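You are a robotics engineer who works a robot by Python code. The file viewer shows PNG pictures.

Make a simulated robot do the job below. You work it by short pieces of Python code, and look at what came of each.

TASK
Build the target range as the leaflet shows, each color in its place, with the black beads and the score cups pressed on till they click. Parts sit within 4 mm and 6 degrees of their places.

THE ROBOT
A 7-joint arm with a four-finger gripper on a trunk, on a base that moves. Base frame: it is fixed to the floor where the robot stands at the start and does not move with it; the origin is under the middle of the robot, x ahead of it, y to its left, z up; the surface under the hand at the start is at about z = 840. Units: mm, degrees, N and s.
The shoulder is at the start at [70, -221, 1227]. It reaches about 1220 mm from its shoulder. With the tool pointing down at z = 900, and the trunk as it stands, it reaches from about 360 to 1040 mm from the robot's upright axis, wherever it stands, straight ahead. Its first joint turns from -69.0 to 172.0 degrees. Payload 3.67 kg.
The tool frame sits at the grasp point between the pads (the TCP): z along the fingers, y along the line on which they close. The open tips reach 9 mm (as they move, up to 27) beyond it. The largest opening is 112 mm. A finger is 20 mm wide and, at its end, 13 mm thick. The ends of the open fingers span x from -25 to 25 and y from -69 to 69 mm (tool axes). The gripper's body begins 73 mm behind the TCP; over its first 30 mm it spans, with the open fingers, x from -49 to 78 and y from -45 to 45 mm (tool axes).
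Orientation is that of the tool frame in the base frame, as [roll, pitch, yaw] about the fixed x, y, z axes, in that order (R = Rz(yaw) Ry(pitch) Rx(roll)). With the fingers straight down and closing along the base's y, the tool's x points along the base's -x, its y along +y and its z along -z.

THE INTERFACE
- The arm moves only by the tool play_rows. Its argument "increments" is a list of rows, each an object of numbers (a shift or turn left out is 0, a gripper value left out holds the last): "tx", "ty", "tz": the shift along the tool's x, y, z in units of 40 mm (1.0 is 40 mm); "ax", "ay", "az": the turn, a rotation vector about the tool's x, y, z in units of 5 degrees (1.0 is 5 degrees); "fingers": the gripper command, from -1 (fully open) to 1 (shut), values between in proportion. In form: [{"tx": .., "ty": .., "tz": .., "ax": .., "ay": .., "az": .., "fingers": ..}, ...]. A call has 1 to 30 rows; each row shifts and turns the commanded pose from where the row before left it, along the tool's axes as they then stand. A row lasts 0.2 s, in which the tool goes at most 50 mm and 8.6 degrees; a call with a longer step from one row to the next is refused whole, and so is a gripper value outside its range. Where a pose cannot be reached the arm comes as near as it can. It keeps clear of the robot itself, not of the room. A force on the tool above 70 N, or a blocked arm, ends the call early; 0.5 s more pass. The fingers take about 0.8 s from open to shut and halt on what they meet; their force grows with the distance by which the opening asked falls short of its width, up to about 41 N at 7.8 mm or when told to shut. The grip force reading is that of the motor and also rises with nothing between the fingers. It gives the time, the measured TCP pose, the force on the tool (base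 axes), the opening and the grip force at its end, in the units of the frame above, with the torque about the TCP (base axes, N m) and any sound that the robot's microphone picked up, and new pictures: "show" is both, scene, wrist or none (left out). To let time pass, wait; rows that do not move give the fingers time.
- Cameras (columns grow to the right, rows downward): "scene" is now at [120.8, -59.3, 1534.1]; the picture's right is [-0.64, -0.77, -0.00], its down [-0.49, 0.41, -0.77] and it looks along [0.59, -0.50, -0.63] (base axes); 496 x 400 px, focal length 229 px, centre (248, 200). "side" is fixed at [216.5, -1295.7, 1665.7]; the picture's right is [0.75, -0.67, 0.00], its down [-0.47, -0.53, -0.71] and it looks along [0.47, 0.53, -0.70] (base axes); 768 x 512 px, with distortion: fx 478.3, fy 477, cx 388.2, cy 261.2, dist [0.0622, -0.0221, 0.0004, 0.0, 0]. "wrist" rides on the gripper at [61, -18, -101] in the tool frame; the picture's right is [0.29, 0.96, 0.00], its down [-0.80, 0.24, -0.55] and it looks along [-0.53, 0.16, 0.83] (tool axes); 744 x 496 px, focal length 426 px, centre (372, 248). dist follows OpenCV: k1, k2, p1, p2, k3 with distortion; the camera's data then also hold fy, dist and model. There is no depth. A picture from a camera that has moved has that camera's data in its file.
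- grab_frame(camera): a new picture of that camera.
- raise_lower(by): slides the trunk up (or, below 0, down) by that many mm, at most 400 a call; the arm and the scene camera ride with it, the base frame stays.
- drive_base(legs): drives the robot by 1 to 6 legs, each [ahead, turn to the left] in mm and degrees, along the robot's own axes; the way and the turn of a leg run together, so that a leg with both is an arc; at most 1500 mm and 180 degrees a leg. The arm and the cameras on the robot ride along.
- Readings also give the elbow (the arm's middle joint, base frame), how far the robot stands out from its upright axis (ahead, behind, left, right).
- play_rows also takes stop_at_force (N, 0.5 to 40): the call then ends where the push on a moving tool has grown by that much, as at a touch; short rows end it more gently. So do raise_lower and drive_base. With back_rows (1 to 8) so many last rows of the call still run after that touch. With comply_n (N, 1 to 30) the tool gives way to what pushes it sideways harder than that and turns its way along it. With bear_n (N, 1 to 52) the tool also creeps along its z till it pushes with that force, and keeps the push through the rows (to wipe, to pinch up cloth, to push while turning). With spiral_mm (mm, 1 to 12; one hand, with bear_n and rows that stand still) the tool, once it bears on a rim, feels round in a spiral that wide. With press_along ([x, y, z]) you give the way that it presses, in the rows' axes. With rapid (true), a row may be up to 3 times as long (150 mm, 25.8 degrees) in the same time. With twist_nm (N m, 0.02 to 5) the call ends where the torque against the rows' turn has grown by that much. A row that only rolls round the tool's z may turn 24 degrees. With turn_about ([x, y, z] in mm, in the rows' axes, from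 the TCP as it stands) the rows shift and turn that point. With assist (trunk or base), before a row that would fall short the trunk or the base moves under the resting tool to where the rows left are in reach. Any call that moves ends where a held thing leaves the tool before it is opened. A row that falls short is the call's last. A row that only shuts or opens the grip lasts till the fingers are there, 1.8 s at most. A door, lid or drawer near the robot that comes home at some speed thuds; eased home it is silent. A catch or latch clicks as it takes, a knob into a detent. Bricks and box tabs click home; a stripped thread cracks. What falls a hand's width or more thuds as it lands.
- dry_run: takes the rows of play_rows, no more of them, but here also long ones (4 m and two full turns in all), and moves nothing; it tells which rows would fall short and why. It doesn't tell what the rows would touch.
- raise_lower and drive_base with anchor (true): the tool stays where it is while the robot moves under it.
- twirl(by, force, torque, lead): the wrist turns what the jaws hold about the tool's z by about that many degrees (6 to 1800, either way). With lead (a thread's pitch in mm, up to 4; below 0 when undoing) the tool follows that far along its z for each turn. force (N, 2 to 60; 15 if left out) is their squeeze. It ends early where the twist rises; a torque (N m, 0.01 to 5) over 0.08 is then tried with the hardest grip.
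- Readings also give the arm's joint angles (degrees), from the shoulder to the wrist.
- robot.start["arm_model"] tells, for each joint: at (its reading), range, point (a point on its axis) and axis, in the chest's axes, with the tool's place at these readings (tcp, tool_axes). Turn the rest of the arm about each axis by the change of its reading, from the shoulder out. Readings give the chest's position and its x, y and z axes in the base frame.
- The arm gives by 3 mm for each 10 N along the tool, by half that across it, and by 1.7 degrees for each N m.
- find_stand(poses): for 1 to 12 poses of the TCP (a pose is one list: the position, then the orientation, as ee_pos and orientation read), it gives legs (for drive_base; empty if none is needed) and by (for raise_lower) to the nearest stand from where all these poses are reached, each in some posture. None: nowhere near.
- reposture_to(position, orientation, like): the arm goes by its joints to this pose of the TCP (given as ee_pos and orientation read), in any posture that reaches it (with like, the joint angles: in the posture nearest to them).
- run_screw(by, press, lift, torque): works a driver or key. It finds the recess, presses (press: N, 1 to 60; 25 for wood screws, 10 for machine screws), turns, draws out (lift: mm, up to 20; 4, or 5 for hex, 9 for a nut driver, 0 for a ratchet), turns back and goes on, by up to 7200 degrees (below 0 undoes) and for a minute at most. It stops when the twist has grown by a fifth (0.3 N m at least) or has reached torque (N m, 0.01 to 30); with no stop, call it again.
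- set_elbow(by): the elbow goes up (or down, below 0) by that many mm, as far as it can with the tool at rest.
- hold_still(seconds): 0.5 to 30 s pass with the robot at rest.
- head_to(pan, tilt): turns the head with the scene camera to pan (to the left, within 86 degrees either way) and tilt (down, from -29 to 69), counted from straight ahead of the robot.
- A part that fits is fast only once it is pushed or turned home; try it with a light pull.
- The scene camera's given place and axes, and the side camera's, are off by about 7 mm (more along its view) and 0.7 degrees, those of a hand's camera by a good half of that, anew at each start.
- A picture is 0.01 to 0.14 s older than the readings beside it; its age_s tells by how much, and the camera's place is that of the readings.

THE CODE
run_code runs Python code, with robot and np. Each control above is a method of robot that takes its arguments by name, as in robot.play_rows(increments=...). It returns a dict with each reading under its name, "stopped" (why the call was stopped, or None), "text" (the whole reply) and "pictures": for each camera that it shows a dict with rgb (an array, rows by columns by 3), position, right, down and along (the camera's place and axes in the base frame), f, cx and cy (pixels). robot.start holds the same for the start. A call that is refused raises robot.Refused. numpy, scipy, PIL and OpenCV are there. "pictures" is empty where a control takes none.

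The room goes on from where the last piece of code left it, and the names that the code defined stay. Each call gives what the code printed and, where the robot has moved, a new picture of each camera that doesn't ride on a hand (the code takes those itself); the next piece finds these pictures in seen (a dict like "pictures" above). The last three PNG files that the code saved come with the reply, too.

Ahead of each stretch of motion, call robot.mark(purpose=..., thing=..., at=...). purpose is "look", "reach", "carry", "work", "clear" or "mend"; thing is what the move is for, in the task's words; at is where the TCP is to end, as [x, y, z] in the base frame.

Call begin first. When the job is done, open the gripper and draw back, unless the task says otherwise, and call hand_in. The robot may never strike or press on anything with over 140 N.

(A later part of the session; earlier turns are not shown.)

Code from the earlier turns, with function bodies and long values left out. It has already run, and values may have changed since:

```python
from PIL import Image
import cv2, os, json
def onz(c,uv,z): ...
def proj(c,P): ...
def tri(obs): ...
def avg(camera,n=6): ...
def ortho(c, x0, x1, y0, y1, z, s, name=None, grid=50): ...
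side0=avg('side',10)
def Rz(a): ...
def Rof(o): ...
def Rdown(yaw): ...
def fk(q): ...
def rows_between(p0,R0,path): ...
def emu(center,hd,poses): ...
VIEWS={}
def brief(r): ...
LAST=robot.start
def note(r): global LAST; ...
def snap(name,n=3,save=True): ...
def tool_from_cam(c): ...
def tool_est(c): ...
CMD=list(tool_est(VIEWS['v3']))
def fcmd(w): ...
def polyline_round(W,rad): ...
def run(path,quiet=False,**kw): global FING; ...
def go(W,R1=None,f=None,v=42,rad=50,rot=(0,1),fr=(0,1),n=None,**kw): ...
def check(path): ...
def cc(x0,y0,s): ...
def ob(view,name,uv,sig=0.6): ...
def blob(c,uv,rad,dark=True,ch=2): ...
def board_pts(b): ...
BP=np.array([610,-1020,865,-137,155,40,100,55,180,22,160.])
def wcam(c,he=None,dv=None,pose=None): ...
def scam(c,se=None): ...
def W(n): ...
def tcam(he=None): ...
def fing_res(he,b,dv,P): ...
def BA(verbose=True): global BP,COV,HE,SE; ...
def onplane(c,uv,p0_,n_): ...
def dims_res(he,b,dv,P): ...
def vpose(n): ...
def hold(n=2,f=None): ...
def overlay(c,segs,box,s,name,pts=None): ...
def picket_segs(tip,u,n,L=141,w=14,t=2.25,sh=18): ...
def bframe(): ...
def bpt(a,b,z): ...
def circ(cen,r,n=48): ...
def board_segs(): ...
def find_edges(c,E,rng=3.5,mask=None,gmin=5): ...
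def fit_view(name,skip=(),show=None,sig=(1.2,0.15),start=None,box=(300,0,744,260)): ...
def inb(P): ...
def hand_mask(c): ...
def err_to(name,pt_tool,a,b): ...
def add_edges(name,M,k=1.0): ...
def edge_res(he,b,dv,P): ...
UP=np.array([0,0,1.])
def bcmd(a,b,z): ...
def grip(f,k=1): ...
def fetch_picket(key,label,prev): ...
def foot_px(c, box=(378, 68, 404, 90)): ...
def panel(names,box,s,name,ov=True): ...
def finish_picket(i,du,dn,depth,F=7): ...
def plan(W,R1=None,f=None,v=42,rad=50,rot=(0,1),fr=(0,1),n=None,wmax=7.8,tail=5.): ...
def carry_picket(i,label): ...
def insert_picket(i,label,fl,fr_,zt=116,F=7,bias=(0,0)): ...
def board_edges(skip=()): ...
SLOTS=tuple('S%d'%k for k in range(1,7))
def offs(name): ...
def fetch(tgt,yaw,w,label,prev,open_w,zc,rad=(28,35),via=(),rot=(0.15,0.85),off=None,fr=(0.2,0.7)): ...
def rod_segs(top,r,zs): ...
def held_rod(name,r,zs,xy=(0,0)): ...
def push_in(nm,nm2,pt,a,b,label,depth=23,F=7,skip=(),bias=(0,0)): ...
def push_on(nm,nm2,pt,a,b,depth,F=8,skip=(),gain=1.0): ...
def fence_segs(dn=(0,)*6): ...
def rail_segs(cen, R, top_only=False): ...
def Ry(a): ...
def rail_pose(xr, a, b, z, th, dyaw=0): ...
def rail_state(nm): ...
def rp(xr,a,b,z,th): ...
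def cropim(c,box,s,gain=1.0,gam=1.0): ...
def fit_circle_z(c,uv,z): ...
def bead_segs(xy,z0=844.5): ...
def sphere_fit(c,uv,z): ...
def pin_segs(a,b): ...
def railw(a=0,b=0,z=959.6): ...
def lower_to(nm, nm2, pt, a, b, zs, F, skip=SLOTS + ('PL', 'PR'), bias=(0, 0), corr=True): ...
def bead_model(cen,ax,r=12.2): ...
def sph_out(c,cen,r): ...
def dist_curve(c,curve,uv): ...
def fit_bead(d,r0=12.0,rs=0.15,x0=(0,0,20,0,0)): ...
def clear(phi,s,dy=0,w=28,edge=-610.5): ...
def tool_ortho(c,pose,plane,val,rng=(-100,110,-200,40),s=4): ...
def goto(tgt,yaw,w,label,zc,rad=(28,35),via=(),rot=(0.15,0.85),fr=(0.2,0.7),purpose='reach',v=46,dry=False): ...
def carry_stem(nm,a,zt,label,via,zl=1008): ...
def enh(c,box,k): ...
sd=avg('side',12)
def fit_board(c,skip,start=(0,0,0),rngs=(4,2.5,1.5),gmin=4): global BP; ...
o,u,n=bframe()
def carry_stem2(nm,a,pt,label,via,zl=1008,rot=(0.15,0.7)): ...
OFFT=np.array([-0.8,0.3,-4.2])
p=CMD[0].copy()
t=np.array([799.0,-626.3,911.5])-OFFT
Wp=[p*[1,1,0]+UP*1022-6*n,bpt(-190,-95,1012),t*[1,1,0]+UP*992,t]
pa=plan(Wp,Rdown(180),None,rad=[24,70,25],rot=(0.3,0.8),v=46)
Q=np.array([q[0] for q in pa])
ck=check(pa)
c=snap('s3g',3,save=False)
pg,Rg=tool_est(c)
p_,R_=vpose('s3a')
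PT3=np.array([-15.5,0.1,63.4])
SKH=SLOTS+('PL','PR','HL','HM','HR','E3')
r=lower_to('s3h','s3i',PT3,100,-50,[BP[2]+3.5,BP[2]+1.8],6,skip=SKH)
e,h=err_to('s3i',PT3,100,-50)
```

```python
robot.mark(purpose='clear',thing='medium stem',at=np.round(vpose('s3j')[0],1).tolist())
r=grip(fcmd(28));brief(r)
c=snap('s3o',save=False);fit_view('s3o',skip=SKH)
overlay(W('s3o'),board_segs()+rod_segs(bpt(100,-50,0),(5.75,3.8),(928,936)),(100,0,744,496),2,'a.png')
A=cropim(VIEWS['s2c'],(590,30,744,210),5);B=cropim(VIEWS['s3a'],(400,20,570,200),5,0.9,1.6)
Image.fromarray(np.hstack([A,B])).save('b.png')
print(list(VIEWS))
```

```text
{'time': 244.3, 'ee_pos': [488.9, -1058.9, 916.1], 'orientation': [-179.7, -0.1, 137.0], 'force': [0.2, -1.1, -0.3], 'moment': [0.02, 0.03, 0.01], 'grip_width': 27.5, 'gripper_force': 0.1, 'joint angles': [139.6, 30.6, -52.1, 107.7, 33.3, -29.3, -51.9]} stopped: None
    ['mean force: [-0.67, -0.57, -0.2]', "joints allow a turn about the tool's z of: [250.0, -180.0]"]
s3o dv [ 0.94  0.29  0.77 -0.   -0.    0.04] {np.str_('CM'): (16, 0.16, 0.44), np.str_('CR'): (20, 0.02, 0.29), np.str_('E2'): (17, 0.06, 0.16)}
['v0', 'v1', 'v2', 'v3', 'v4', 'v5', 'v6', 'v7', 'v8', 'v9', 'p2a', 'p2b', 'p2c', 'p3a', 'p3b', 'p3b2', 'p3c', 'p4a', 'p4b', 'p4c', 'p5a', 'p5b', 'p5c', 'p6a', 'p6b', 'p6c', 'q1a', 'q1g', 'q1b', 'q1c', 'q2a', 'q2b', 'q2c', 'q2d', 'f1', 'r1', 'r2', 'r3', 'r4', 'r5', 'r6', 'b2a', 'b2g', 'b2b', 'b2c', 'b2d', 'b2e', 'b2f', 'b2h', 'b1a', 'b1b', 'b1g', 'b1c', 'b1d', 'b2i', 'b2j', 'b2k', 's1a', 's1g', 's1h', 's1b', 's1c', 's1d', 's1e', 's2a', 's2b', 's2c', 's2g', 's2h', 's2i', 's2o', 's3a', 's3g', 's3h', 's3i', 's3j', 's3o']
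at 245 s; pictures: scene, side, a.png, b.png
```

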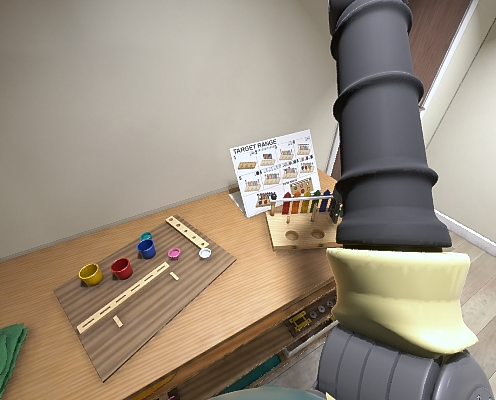

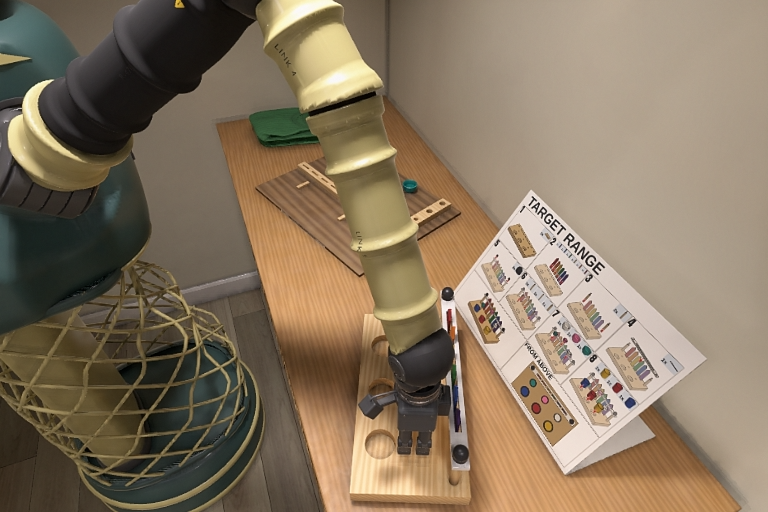

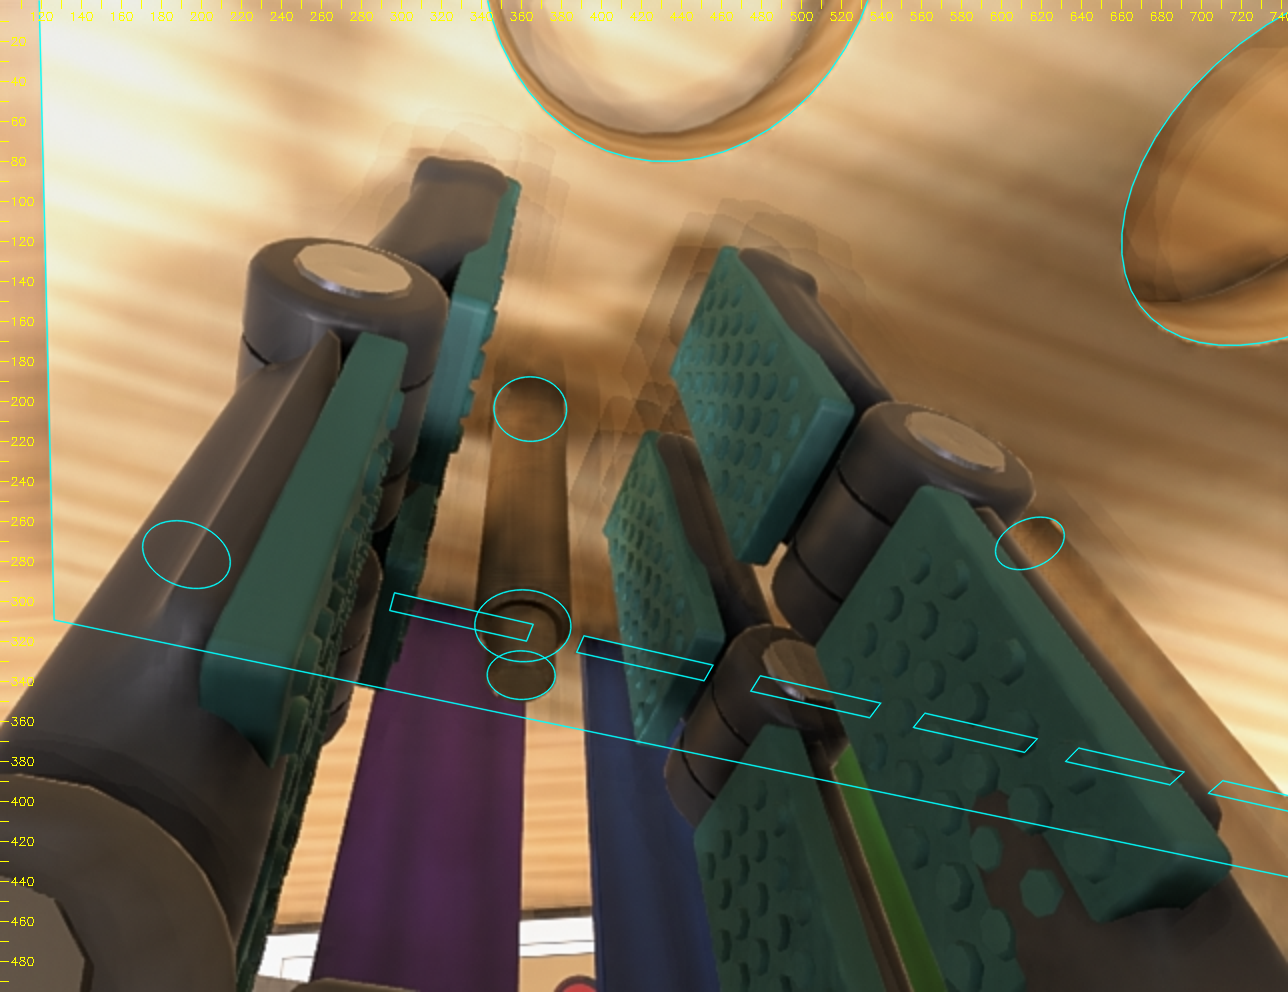

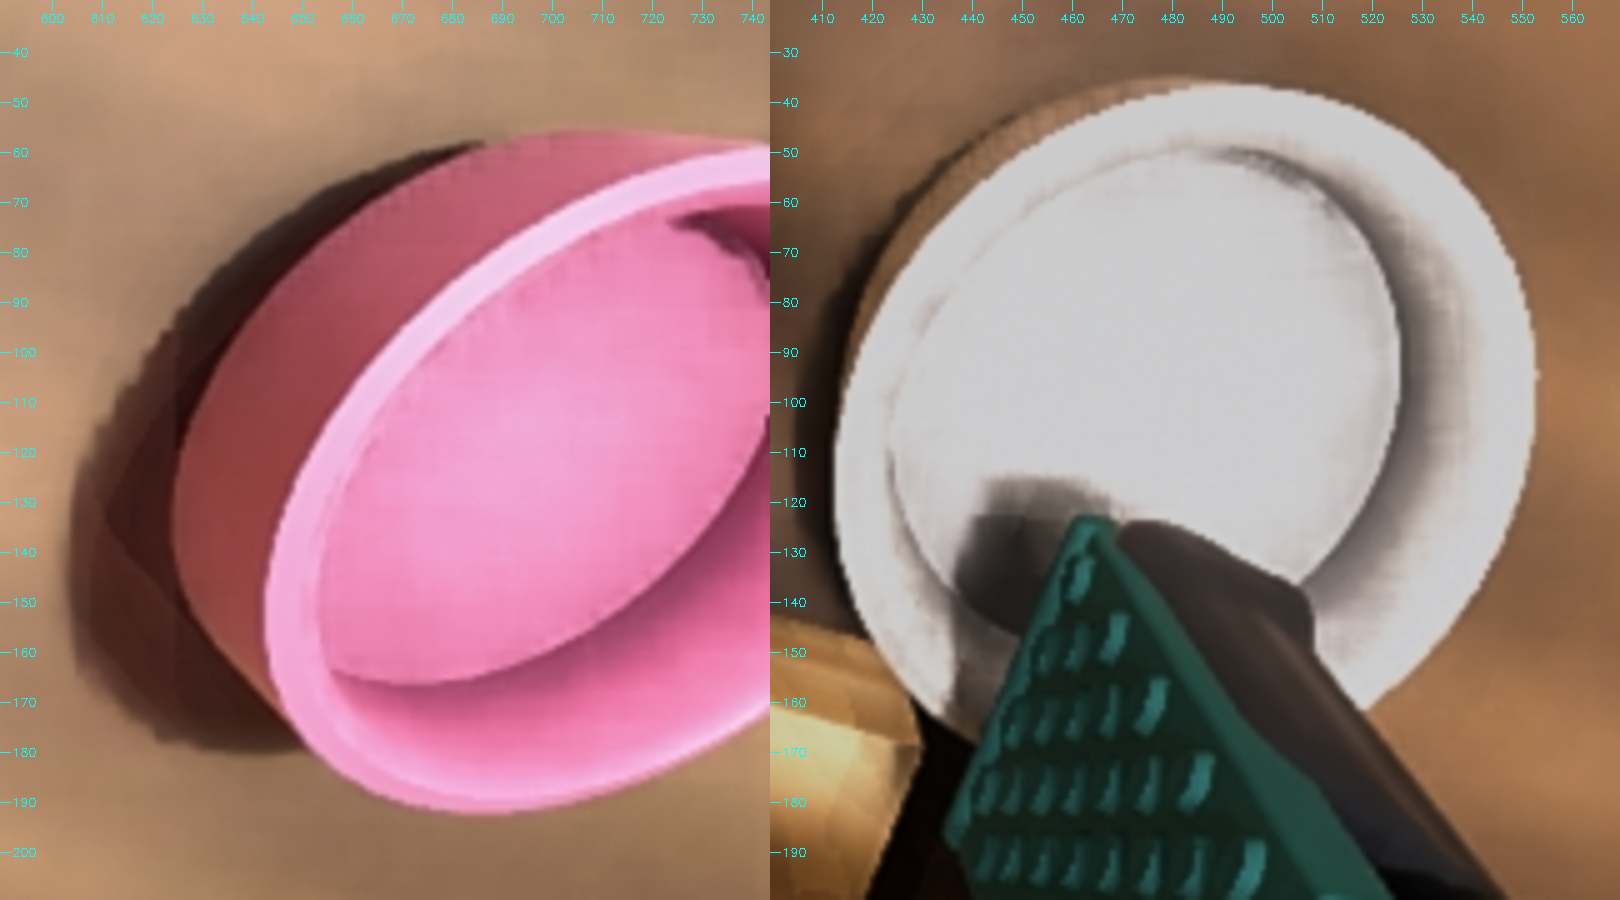

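```python
def cup_segs(x,y,zr,r=21,h=14,ri=18.3): return [circ([x,y,zr],r),circ([x,y,zr],ri),circ([x,y,zr-h],r)]
def ovim(c,segs,box,s):
    overlay(c,segs,box,s,'_t.png');a=np.array(Image.open('_t.png'));os.remove('_t.png');return a
for nm in ('s1a','s1g','s1h','s2b','s2c','s3a'):
    print(nm,vpose(nm)[0].round(1),proj(W(nm),[[855,-531,871.5],[773.5,-603,871.5],[1003.7,-506.8,871.5]]).round(0).tolist())
uvp=[(642.5,150),(646,130),(660,105.5),(680,84),(710,66),(735,59),(648,172),(660,185.5),(690,192.3),(715,187),(740,173)]
print('pink',fit_circle_z(W('s2c'),uvp,871.5))
uvw=[(412.3,112),(416,85),(430,62),(450,46),(490,36.5),(520,42),(540,58),(552.6,93),(548,122),(535,145),(520,160),(418,142),(428,158)]
print('white',fit_circle_z(W('s3a'),uvw,871.5))
pc=fit_circle_z(W('s2c'),uvp,871.5)[0];wc=fit_circle_z(W('s3a'),uvw,871.5)[0]
A=ovim(W('s2c'),cup_segs(*pc,871.5),(590,30,744,210),5);B=ovim(W('s3a'),cup_segs(*wc,871.5),(400,20,570,200),5)
Image.fromarray(np.hstack([A,B])).save('b.png')
print('rack end',onz(W('s3a'),[(428.5,168),(352,148)],864))
overlay(W('s1a'),cup_segs(*pc,871.5)+cup_segs(*wc,871.5),(372,0,744,496),2,'a.png')
```

```text
s1a [ 863.4 -625.8  911.1] [[650.0, 223.0], [608.0, -170.0], [513.0, 460.0]]
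s1g [ 864.4 -626.7  910.4] [[655.0, 222.0], [615.0, -175.0], [515.0, 461.0]]
s1h [ 863.7 -627.5  923.2] [[637.0, 206.0], [591.0, -156.0], [510.0, 439.0]]
s2b [ 916.  -625.6  911.5] [[767.0, 66.0], [802.0, -624.0], [565.0, 401.0]]
s2c [ 898.3 -624.9  911.7] [[719.0, 125.0], [715.0, -435.0], [544.0, 422.0]]
s3a [ 798.9 -627.   910.7] [[557.0, 348.0], [485.0, 116.0], [467.0, 514.0]]
pink (array([ 856.92030758, -531.30842716]), np.float64(20.720514333399933))
white (array([ 772.68781534, -604.73252624]), np.float64(20.6388401461062))
rack end [[ 796.59078804 -611.22052662  864.        ]
 [ 797.24515126 -637.81993976  864.        ]]
at 245 s; pictures: b.png, a.png
```

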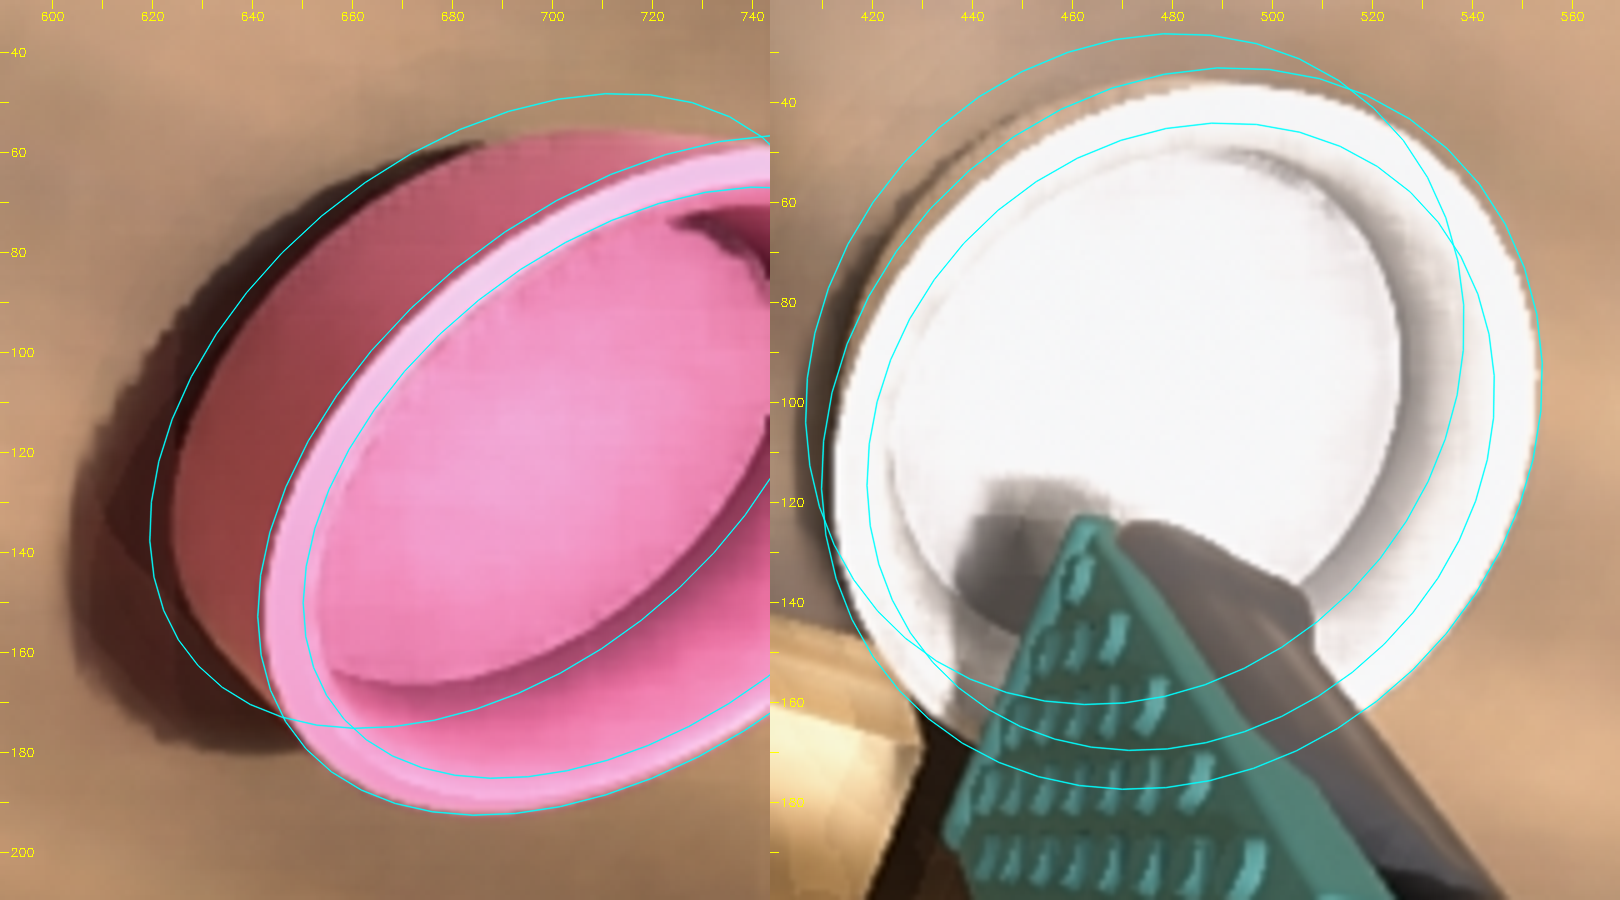

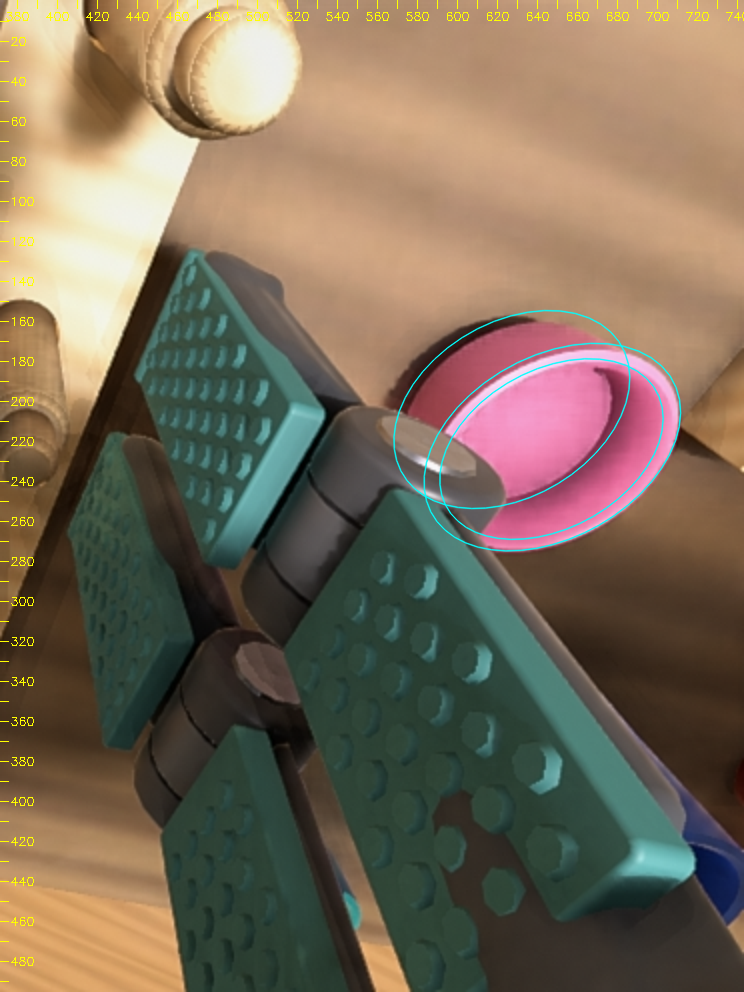

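```python
OFFT=np.array([-0.9,-0.2,-5.2])
p=CMD[0].copy();tg=np.array([1003.7,-506.8,880.5]);t=tg-OFFT
Wp=[p*[1,1,0]+UP*1003-14*n,bpt(20,-105,1015),bpt(-190,-100,1012),t*[1,1,0]+UP*965,t]
pa=plan(Wp,Rdown(145),fcmd(60),rad=[22,60,70,28],rot=(0.4,0.8),fr=(0.3,0.75),v=47)
Q=np.array([q[0] for q in pa]);ck=check(pa);print(len(pa),ck,inb(Q).round(0).tolist());assert 'every row' in ck
robot.mark(purpose='reach',thing='teal score cup',at=tg.tolist())
r=run(pa)
c=snap('c1a',4);print(tool_est(c)[0],offs('c1a'))
overlay(W('c1a'),cup_segs(1003.7,-506.8,871.5,20.6)[:2],(250,60,560,330),4,'a.png')
```

```text
24 every row is in reach [[99.0, -68.0, 929.0], [99.0, -72.0, 952.0], [98.0, -79.0, 990.0], [61.0, -92.0, 1009.0], [16.0, -101.0, 1013.0], [-31.0, -104.0, 1014.0], [-77.0, -103.0, 1014.0], [-124.0, -102.0, 1013.0], [-171.0, -100.0, 1011.0], [-217.0, -98.0, 1009.0], [-263.0, -95.0, 1005.0], [-310.0, -91.0, 1000.0], [-356.0, -88.0, 995.0], [-402.0, -84.0, 991.0], [-448.0, -81.0, 986.0], [-495.0, -78.0, 981.0], [-541.0, -74.0, 977.0], [-587.0, -71.0, 972.0], [-633.0, -68.0, 967.0], [-656.0, -66.0, 939.0], [-656.0, -66.0, 911.0], [-656.0, -66.0, 895.0], [-656.0, -66.0, 887.0], [-656.0, -66.0, 886.0]]
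{'time': 250.5, 'ee_pos': [1001.0, -508.5, 882.3], 'orientation': [179.9, 0.0, 145.0], 'force': [0.5, -0.9, -0.7], 'moment': [0.04, 0.02, -0.01], 'grip_width': 60.0, 'gripper_force': 0.1, 'joint angles': [122.6, -12.4, -6.4, 88.1, 20.8, -36.3, 16.6]} stopped: None
    ["joints allow a turn about the tool's z of: [60.0, -240.0]"]
   meas-cmd [-3.6 -1.9 -3.4] [ 0.08 -0.06 -0.  ]
[1000.10850028 -507.92902954  882.04974406] [-4.49149972 -1.32902954 -3.65025594]
at 250 s; pictures: scene, side, c1a.png, a.png
```

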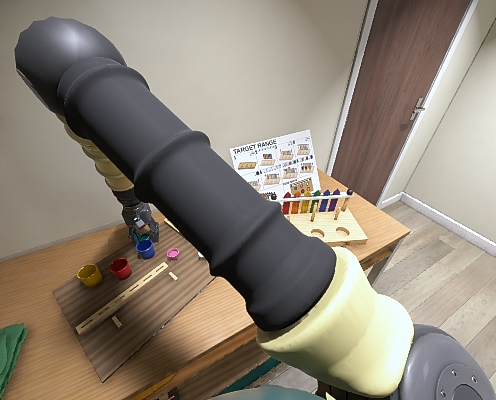

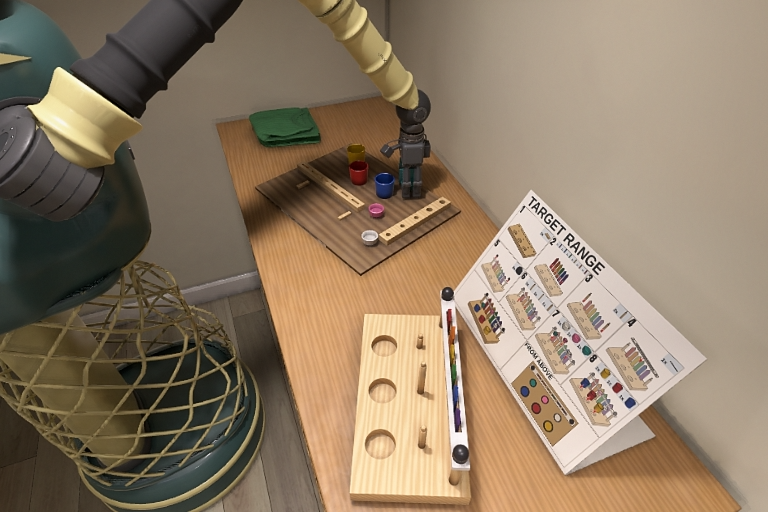

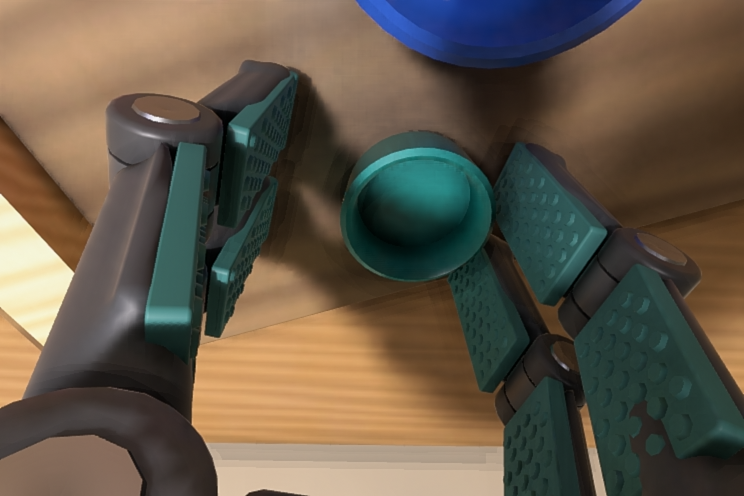

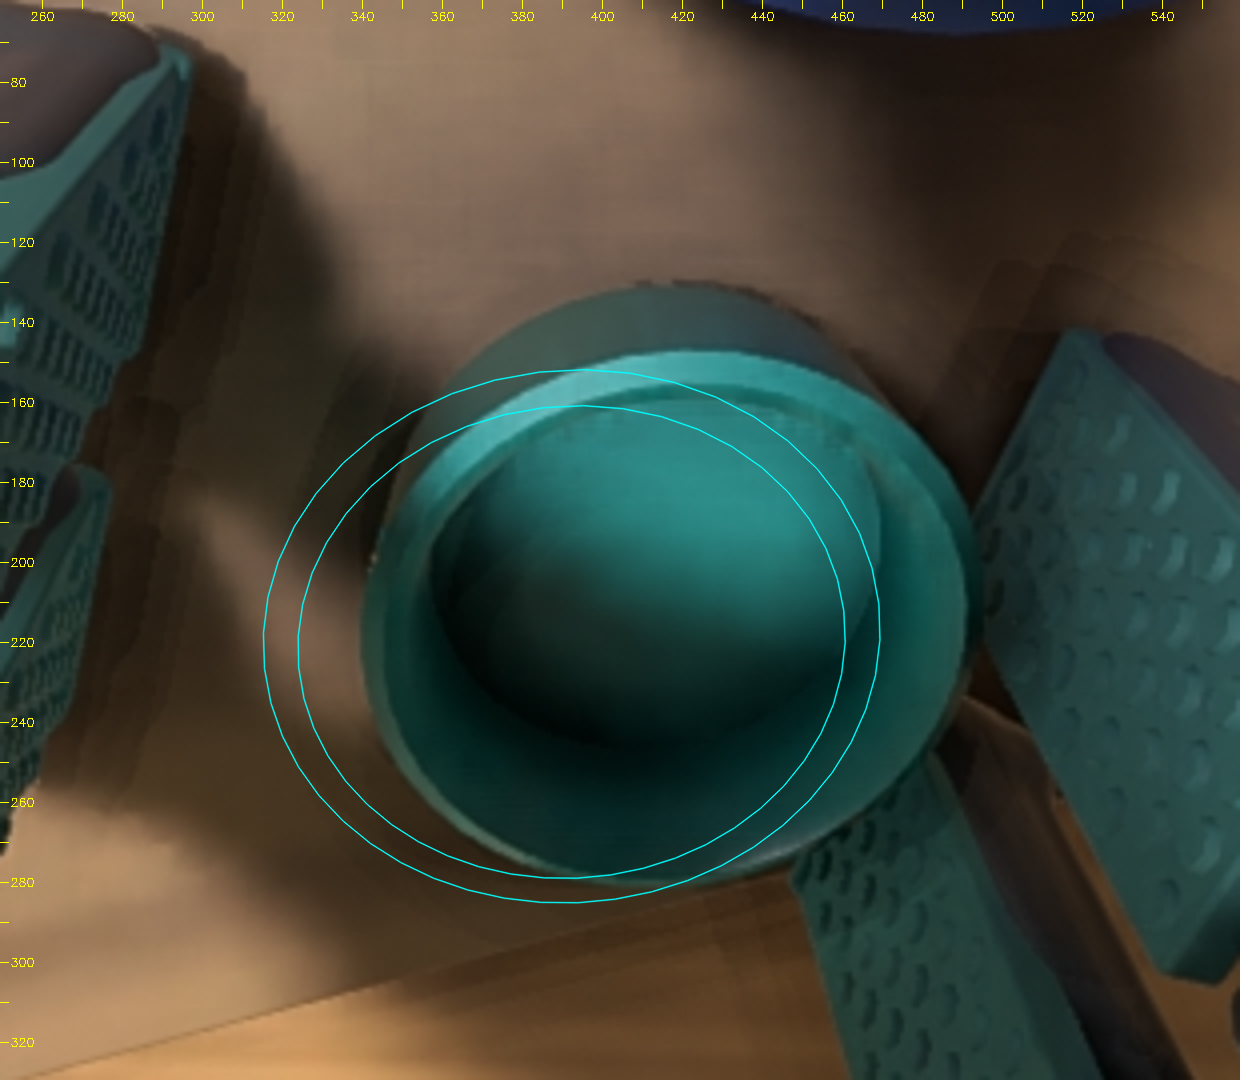

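```python
sdn=avg('side',10)
box=(245,135,475,285)
A=cropim(sd,box,5);B=cropim(sdn,box,5)
Image.fromarray(np.vstack([A,B])).save('a.png')
A=cropim(side0,box,5)
Image.fromarray(A).save('b.png')
uvt=[(339.7,218),(346,190),(365,168),(390,152.5),(424,147),(455,153),(480,170),(494.5,205),(490,235),(470,259),(445,274),(410,280.5),(380,275),(355,257),(343,236)]
tc,tr=fit_circle_z(W('c1a'),uvt,871.5);print(tc,tr)
p_,R_=vpose('c1a');print(R_.T@(np.r_[tc,871.5]-p_))
print(LAST['text'])
```

```text
[1004.30092295 -500.14127719] 20.469082788897488
[ 1.02605051  8.76802866 10.56368723]
time: 250.5
ee_pos: [1001.0, -508.5, 882.3]
orientation: [179.9, 0.0, 145.0]
force: [0.5, -0.9, -0.7]
moment: [0.04, 0.02, -0.01]
grip_width: 60.0
gripper_force: 0.1
joint angles: [122.6, -12.4, -6.4, 88.1, 20.8, -36.3, 16.6]
elbow: [700.2, -420.3, 1471.7]
joints allow a turn about the tool's z of: [60.0, -240.0]
trunk travel left (down, up): [-674.0, 166.0]
robot x, y, heading: [204.1, -231.7, -8.4]
stands out: [890.0, 280.0, 300.0, 302.0]
chest position: [204.5, -232.6, 1226.8]
chest axes: [[0.9892, -0.1464, 0.0], [0.1464, 0.9892, 0.0004], [-0.0001, -0.0004, 1.0]]
head pan, tilt: [-39.9, 39.3]
at 250 s; pictures: a.png, b.png
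```

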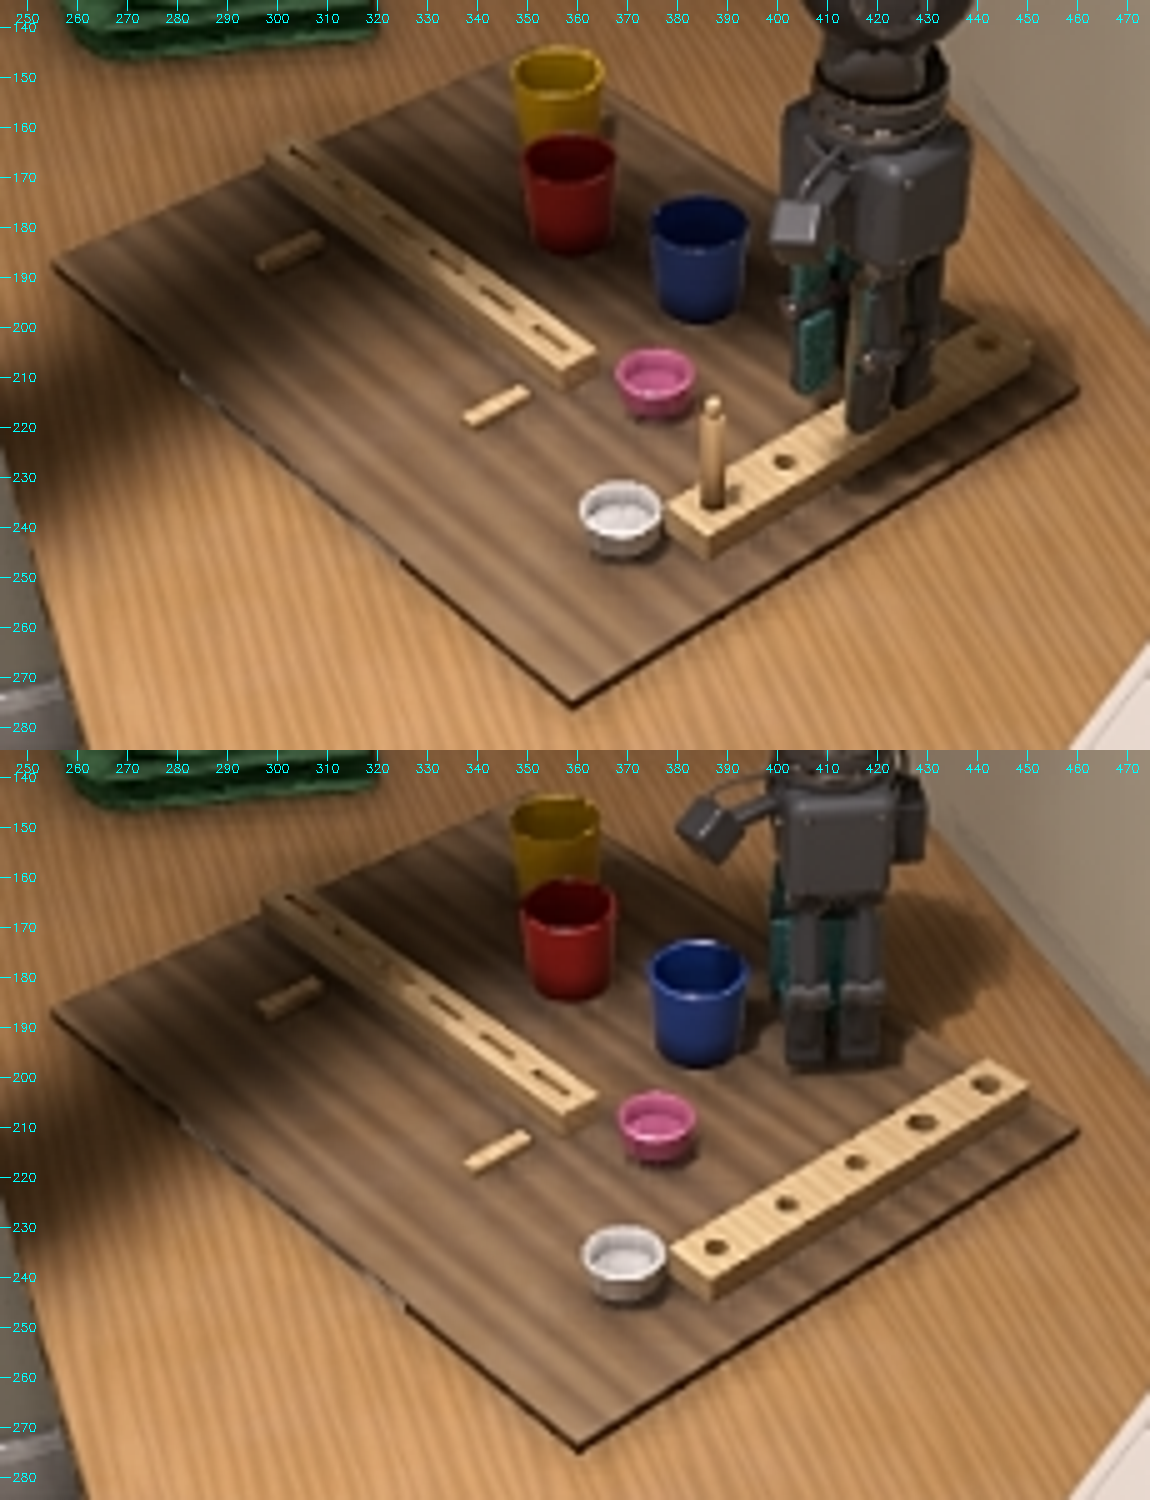

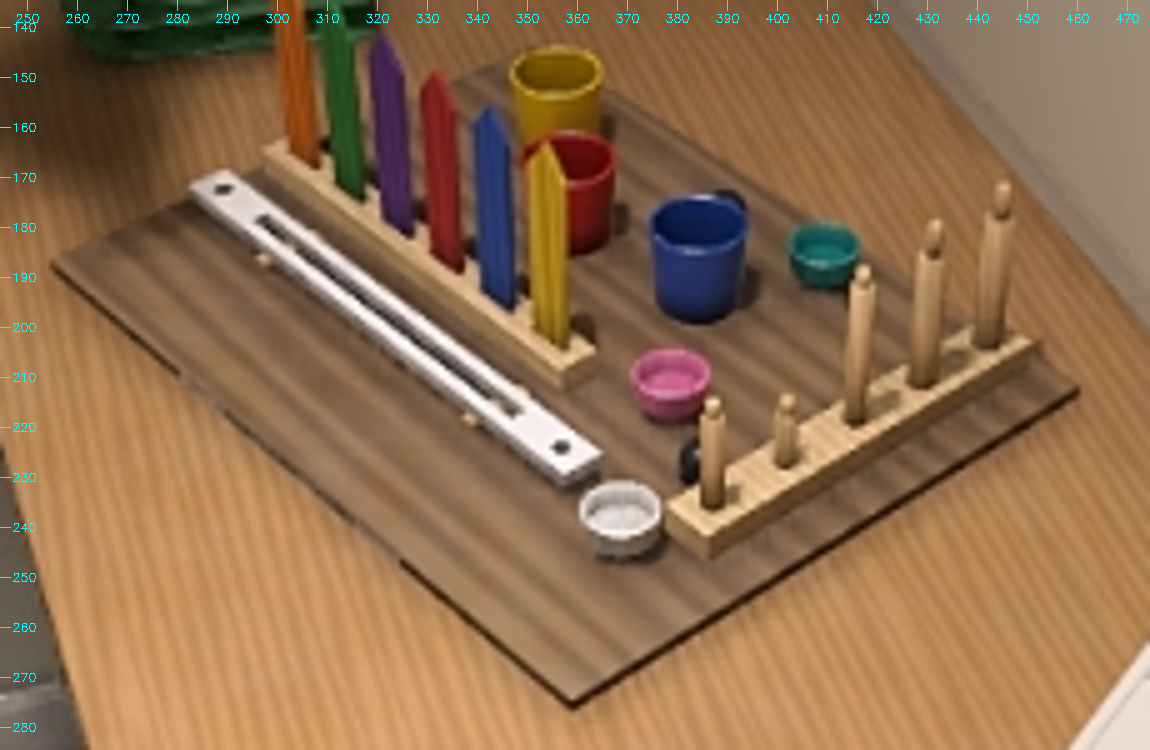

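```python
p_,R_=vpose('c1a');dlt=np.r_[tc,880.5]-p_;print(dlt)
robot.mark(purpose='reach',thing='teal score cup',at=np.r_[tc,880.5].round(1).tolist())
r=run([(CMD[0]+dlt*0.55,CMD[1],None),(CMD[0]+dlt*0.95,CMD[1],fcmd(54))])
c=snap('c1b',4);print(tool_est(c)[0],offs('c1b'))
overlay(W('c1b'),cup_segs(*tc,871.5,20.5)[:2],(250,60,560,330),4,'a.png')
p_,R_=vpose('c1b');print(R_.T@(np.r_[tc,871.5]-p_))
```

```text
[ 4.19242267  7.78775235 -1.54974406]
{'time': 252.0, 'ee_pos': [1003.7, -499.8, 879.8], 'orientation': [179.9, 0.0, 145.0], 'force': [0.2, -0.2, 0.4], 'moment': [-0.02, 0.04, -0.04], 'grip_width': 53.9, 'gripper_force': 0.1, 'joint angles': [122.3, -13.0, -6.2, 87.5, 20.9, -36.5, 17.2]} stopped: None
    ["joints allow a turn about the tool's z of: [60.0, -240.0]"]
   meas-cmd [-4.9 -0.6 -4.4] [ 0.08 -0.06 -0.  ]
[1003.49197641 -499.75977539  879.52579156] [-5.09082513 -0.55814013 -4.70195158]
[-0.88598417  0.14020958  8.02549947]
at 252 s; pictures: scene, side, c1b.png, a.png
```

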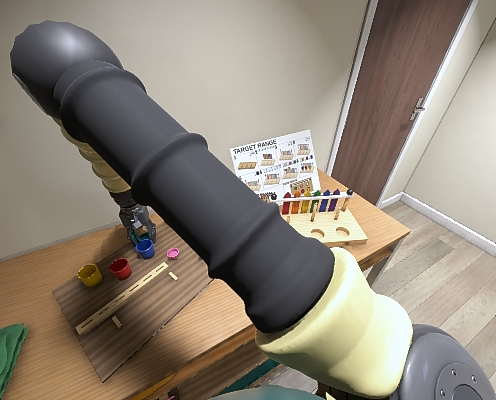

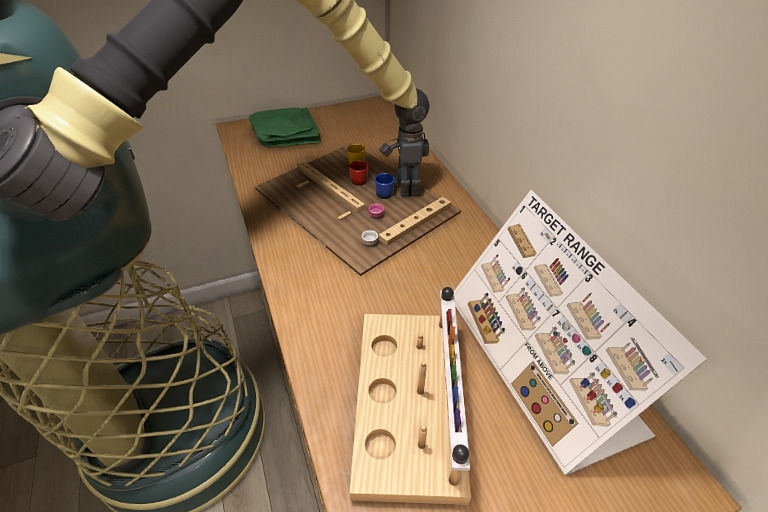

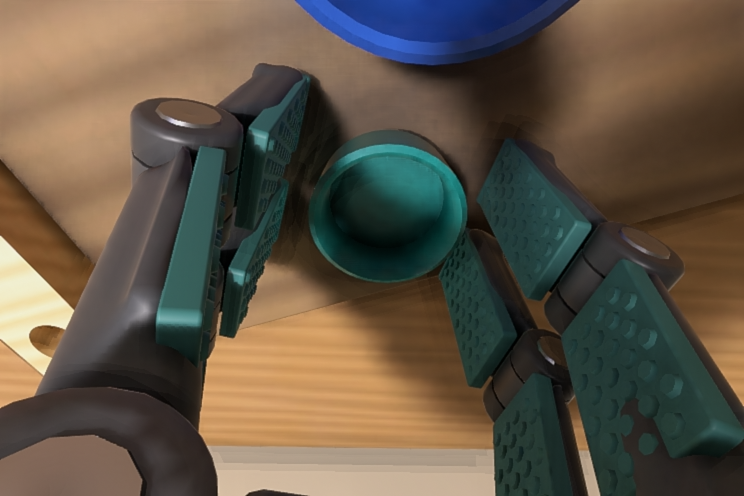

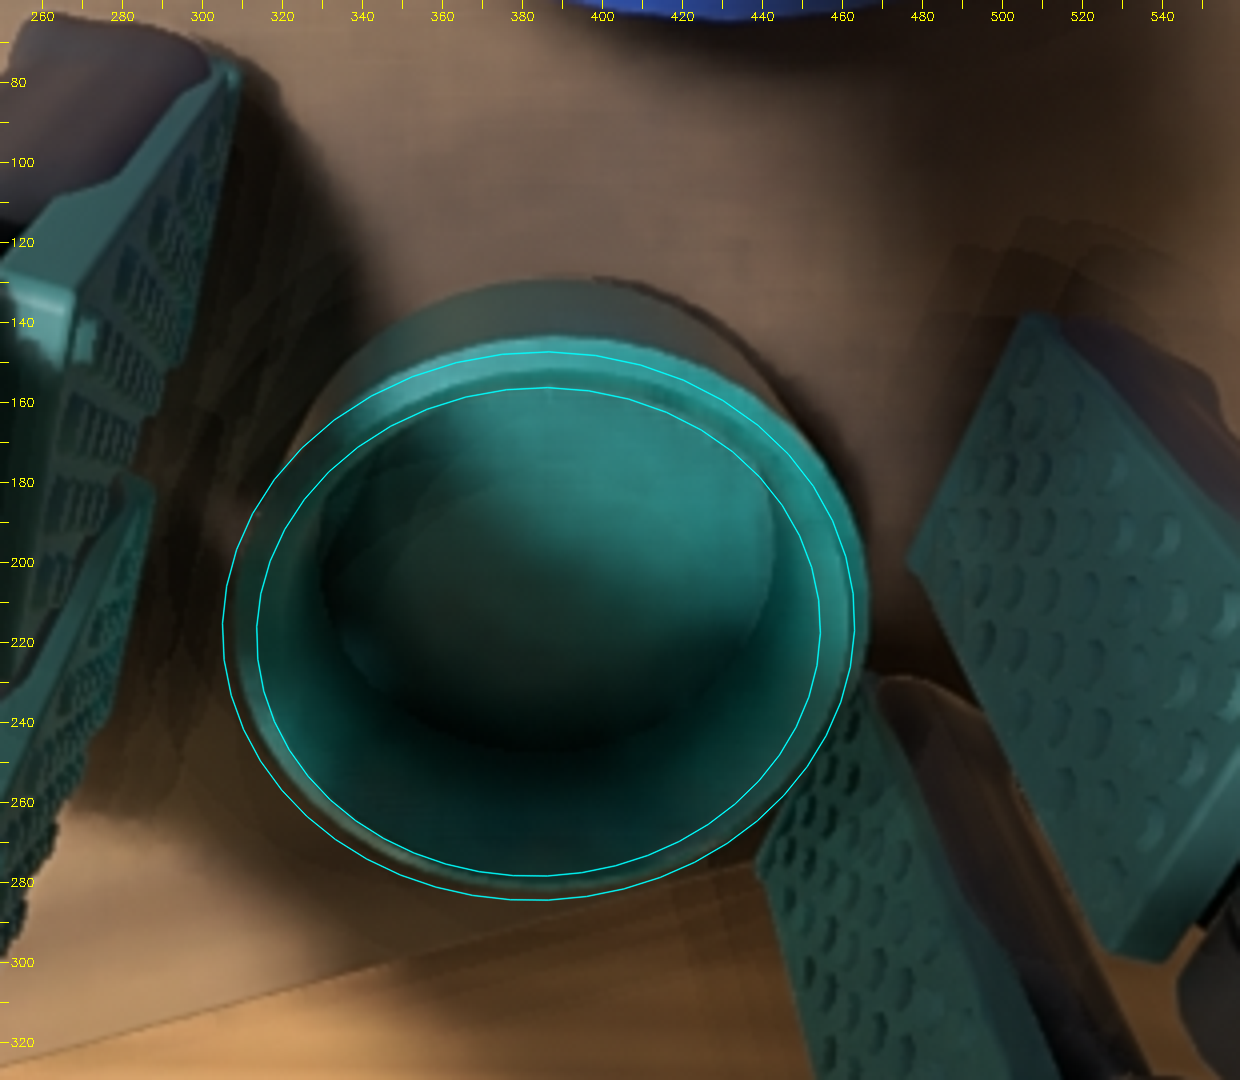

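```python
r=grip(fcmd(34));brief(r)
c=snap('c1g',4);p_,R_=vpose('c1g');print(p_)
def held_cup(name,xy,zt,r=20.5): return held_rod(name,(r,18.3),(zt,zt),xy)
overlay(W('c1g'),held_cup('c1g',(0,0),p_[2]-871.5),(280,100,500,310),5,'a.png')
```

```text
{'time': 252.9, 'ee_pos': [1006.2, -499.6, 880.2], 'orientation': [179.9, -0.1, 145.0], 'force': [-0.8, 0.1, 0.8], 'moment': [0.01, 0.01, -0.01], 'grip_width': 38.2, 'gripper_force': 16.0, 'joint angles': [122.2, -13.0, -6.2, 87.2, 20.9, -36.7, 17.2]} stopped: None
    ['mean force: [-0.13, -0.28, 0.31]', "joints allow a turn about the tool's z of: [60.0, -240.0]"]
[1005.99321297 -499.86923195  879.72840917]
at 253 s; pictures: scene, side, c1g.png, a.png
```

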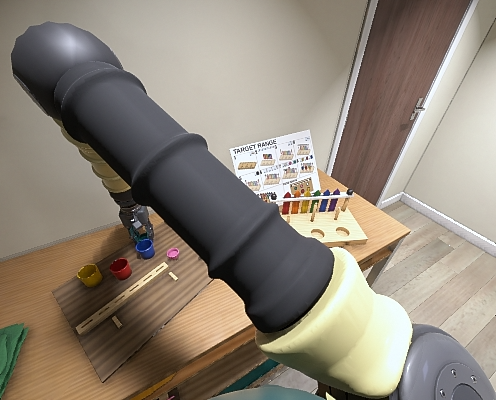

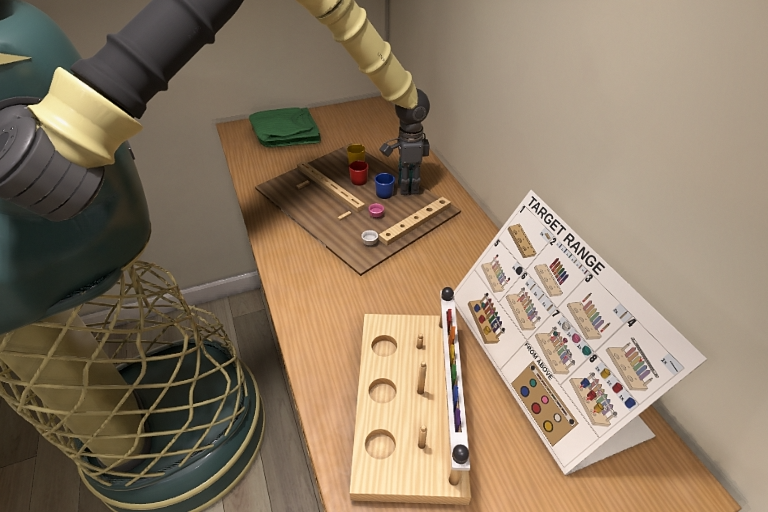

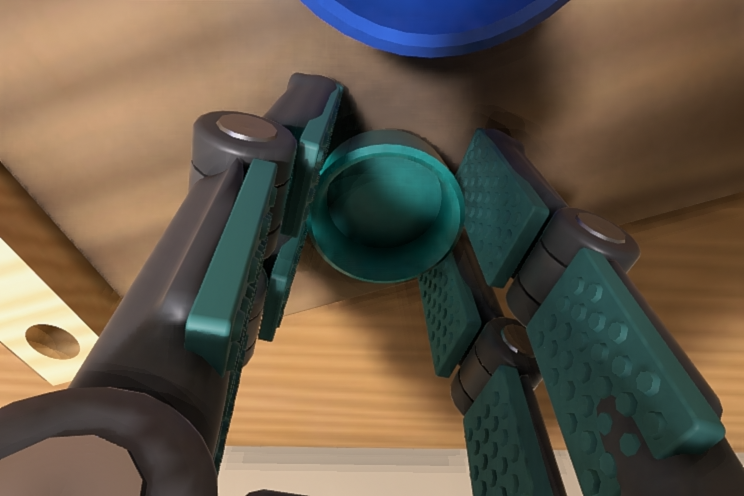

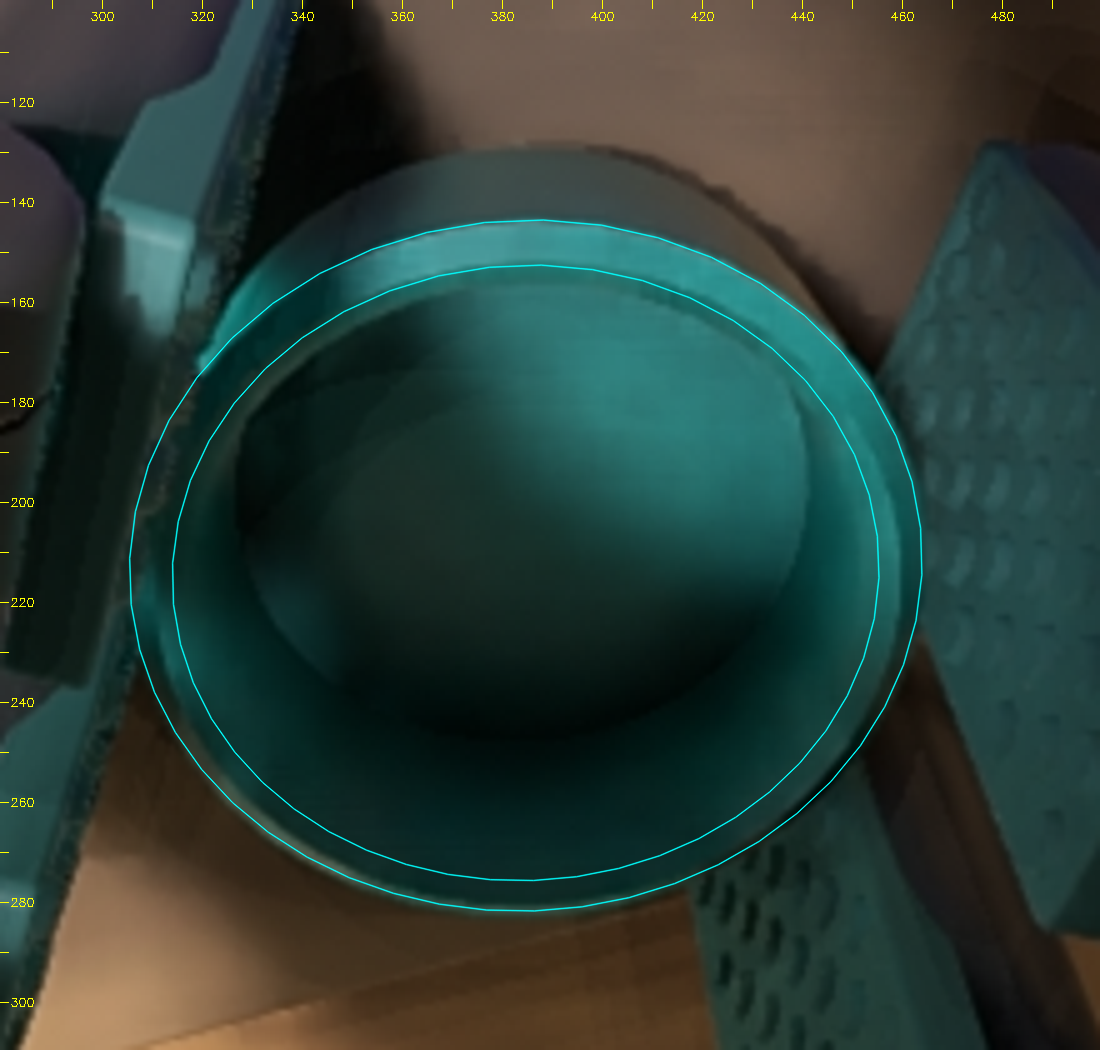

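```python
def pin_segs(a,b,zt): 
    tp=bpt(a,b,0);return [circ([tp[0],tp[1],z],r) for z,r in ((zt-8,5.75),(zt-1,3.8),(zt,2.9))]
def tile(c,a,b,zt,hw,s):
    q=proj(c,bpt(a,b,zt-4))[0].astype(int);x0=min(max(q[0]-hw,0),c['rgb'].shape[1]-2*hw);y0=min(max(q[1]-hw,0),c['rgb'].shape[0]-2*hw)
    return ovim(c,pin_segs(a,b,zt),(x0,y0,x0+2*hw,y0+2*hw),s)
csn=scam(sdn)
r1=np.hstack([tile(W('s2h'),-100,-50,912,40,5),tile(W('s2i'),-100,-50,912,40,5),tile(csn,-100,-50,912,10,20)])
r2=np.hstack([tile(W('s2o'),0,-50,967.6,50,4),tile(W('s3h'),0,-50,967.6,40,5),tile(csn,0,-50,967.6,10,20)])
r3=np.hstack([tile(W('s3o'),100,-50,936,40,5),tile(W('s3o'),100,-50,936,40,5)*0,tile(csn,100,-50,936,10,20)])
Image.fromarray(np.vstack([r1,r2,r3])).save('a.png')
```

```text
at 253 s; pictures: a.png
```

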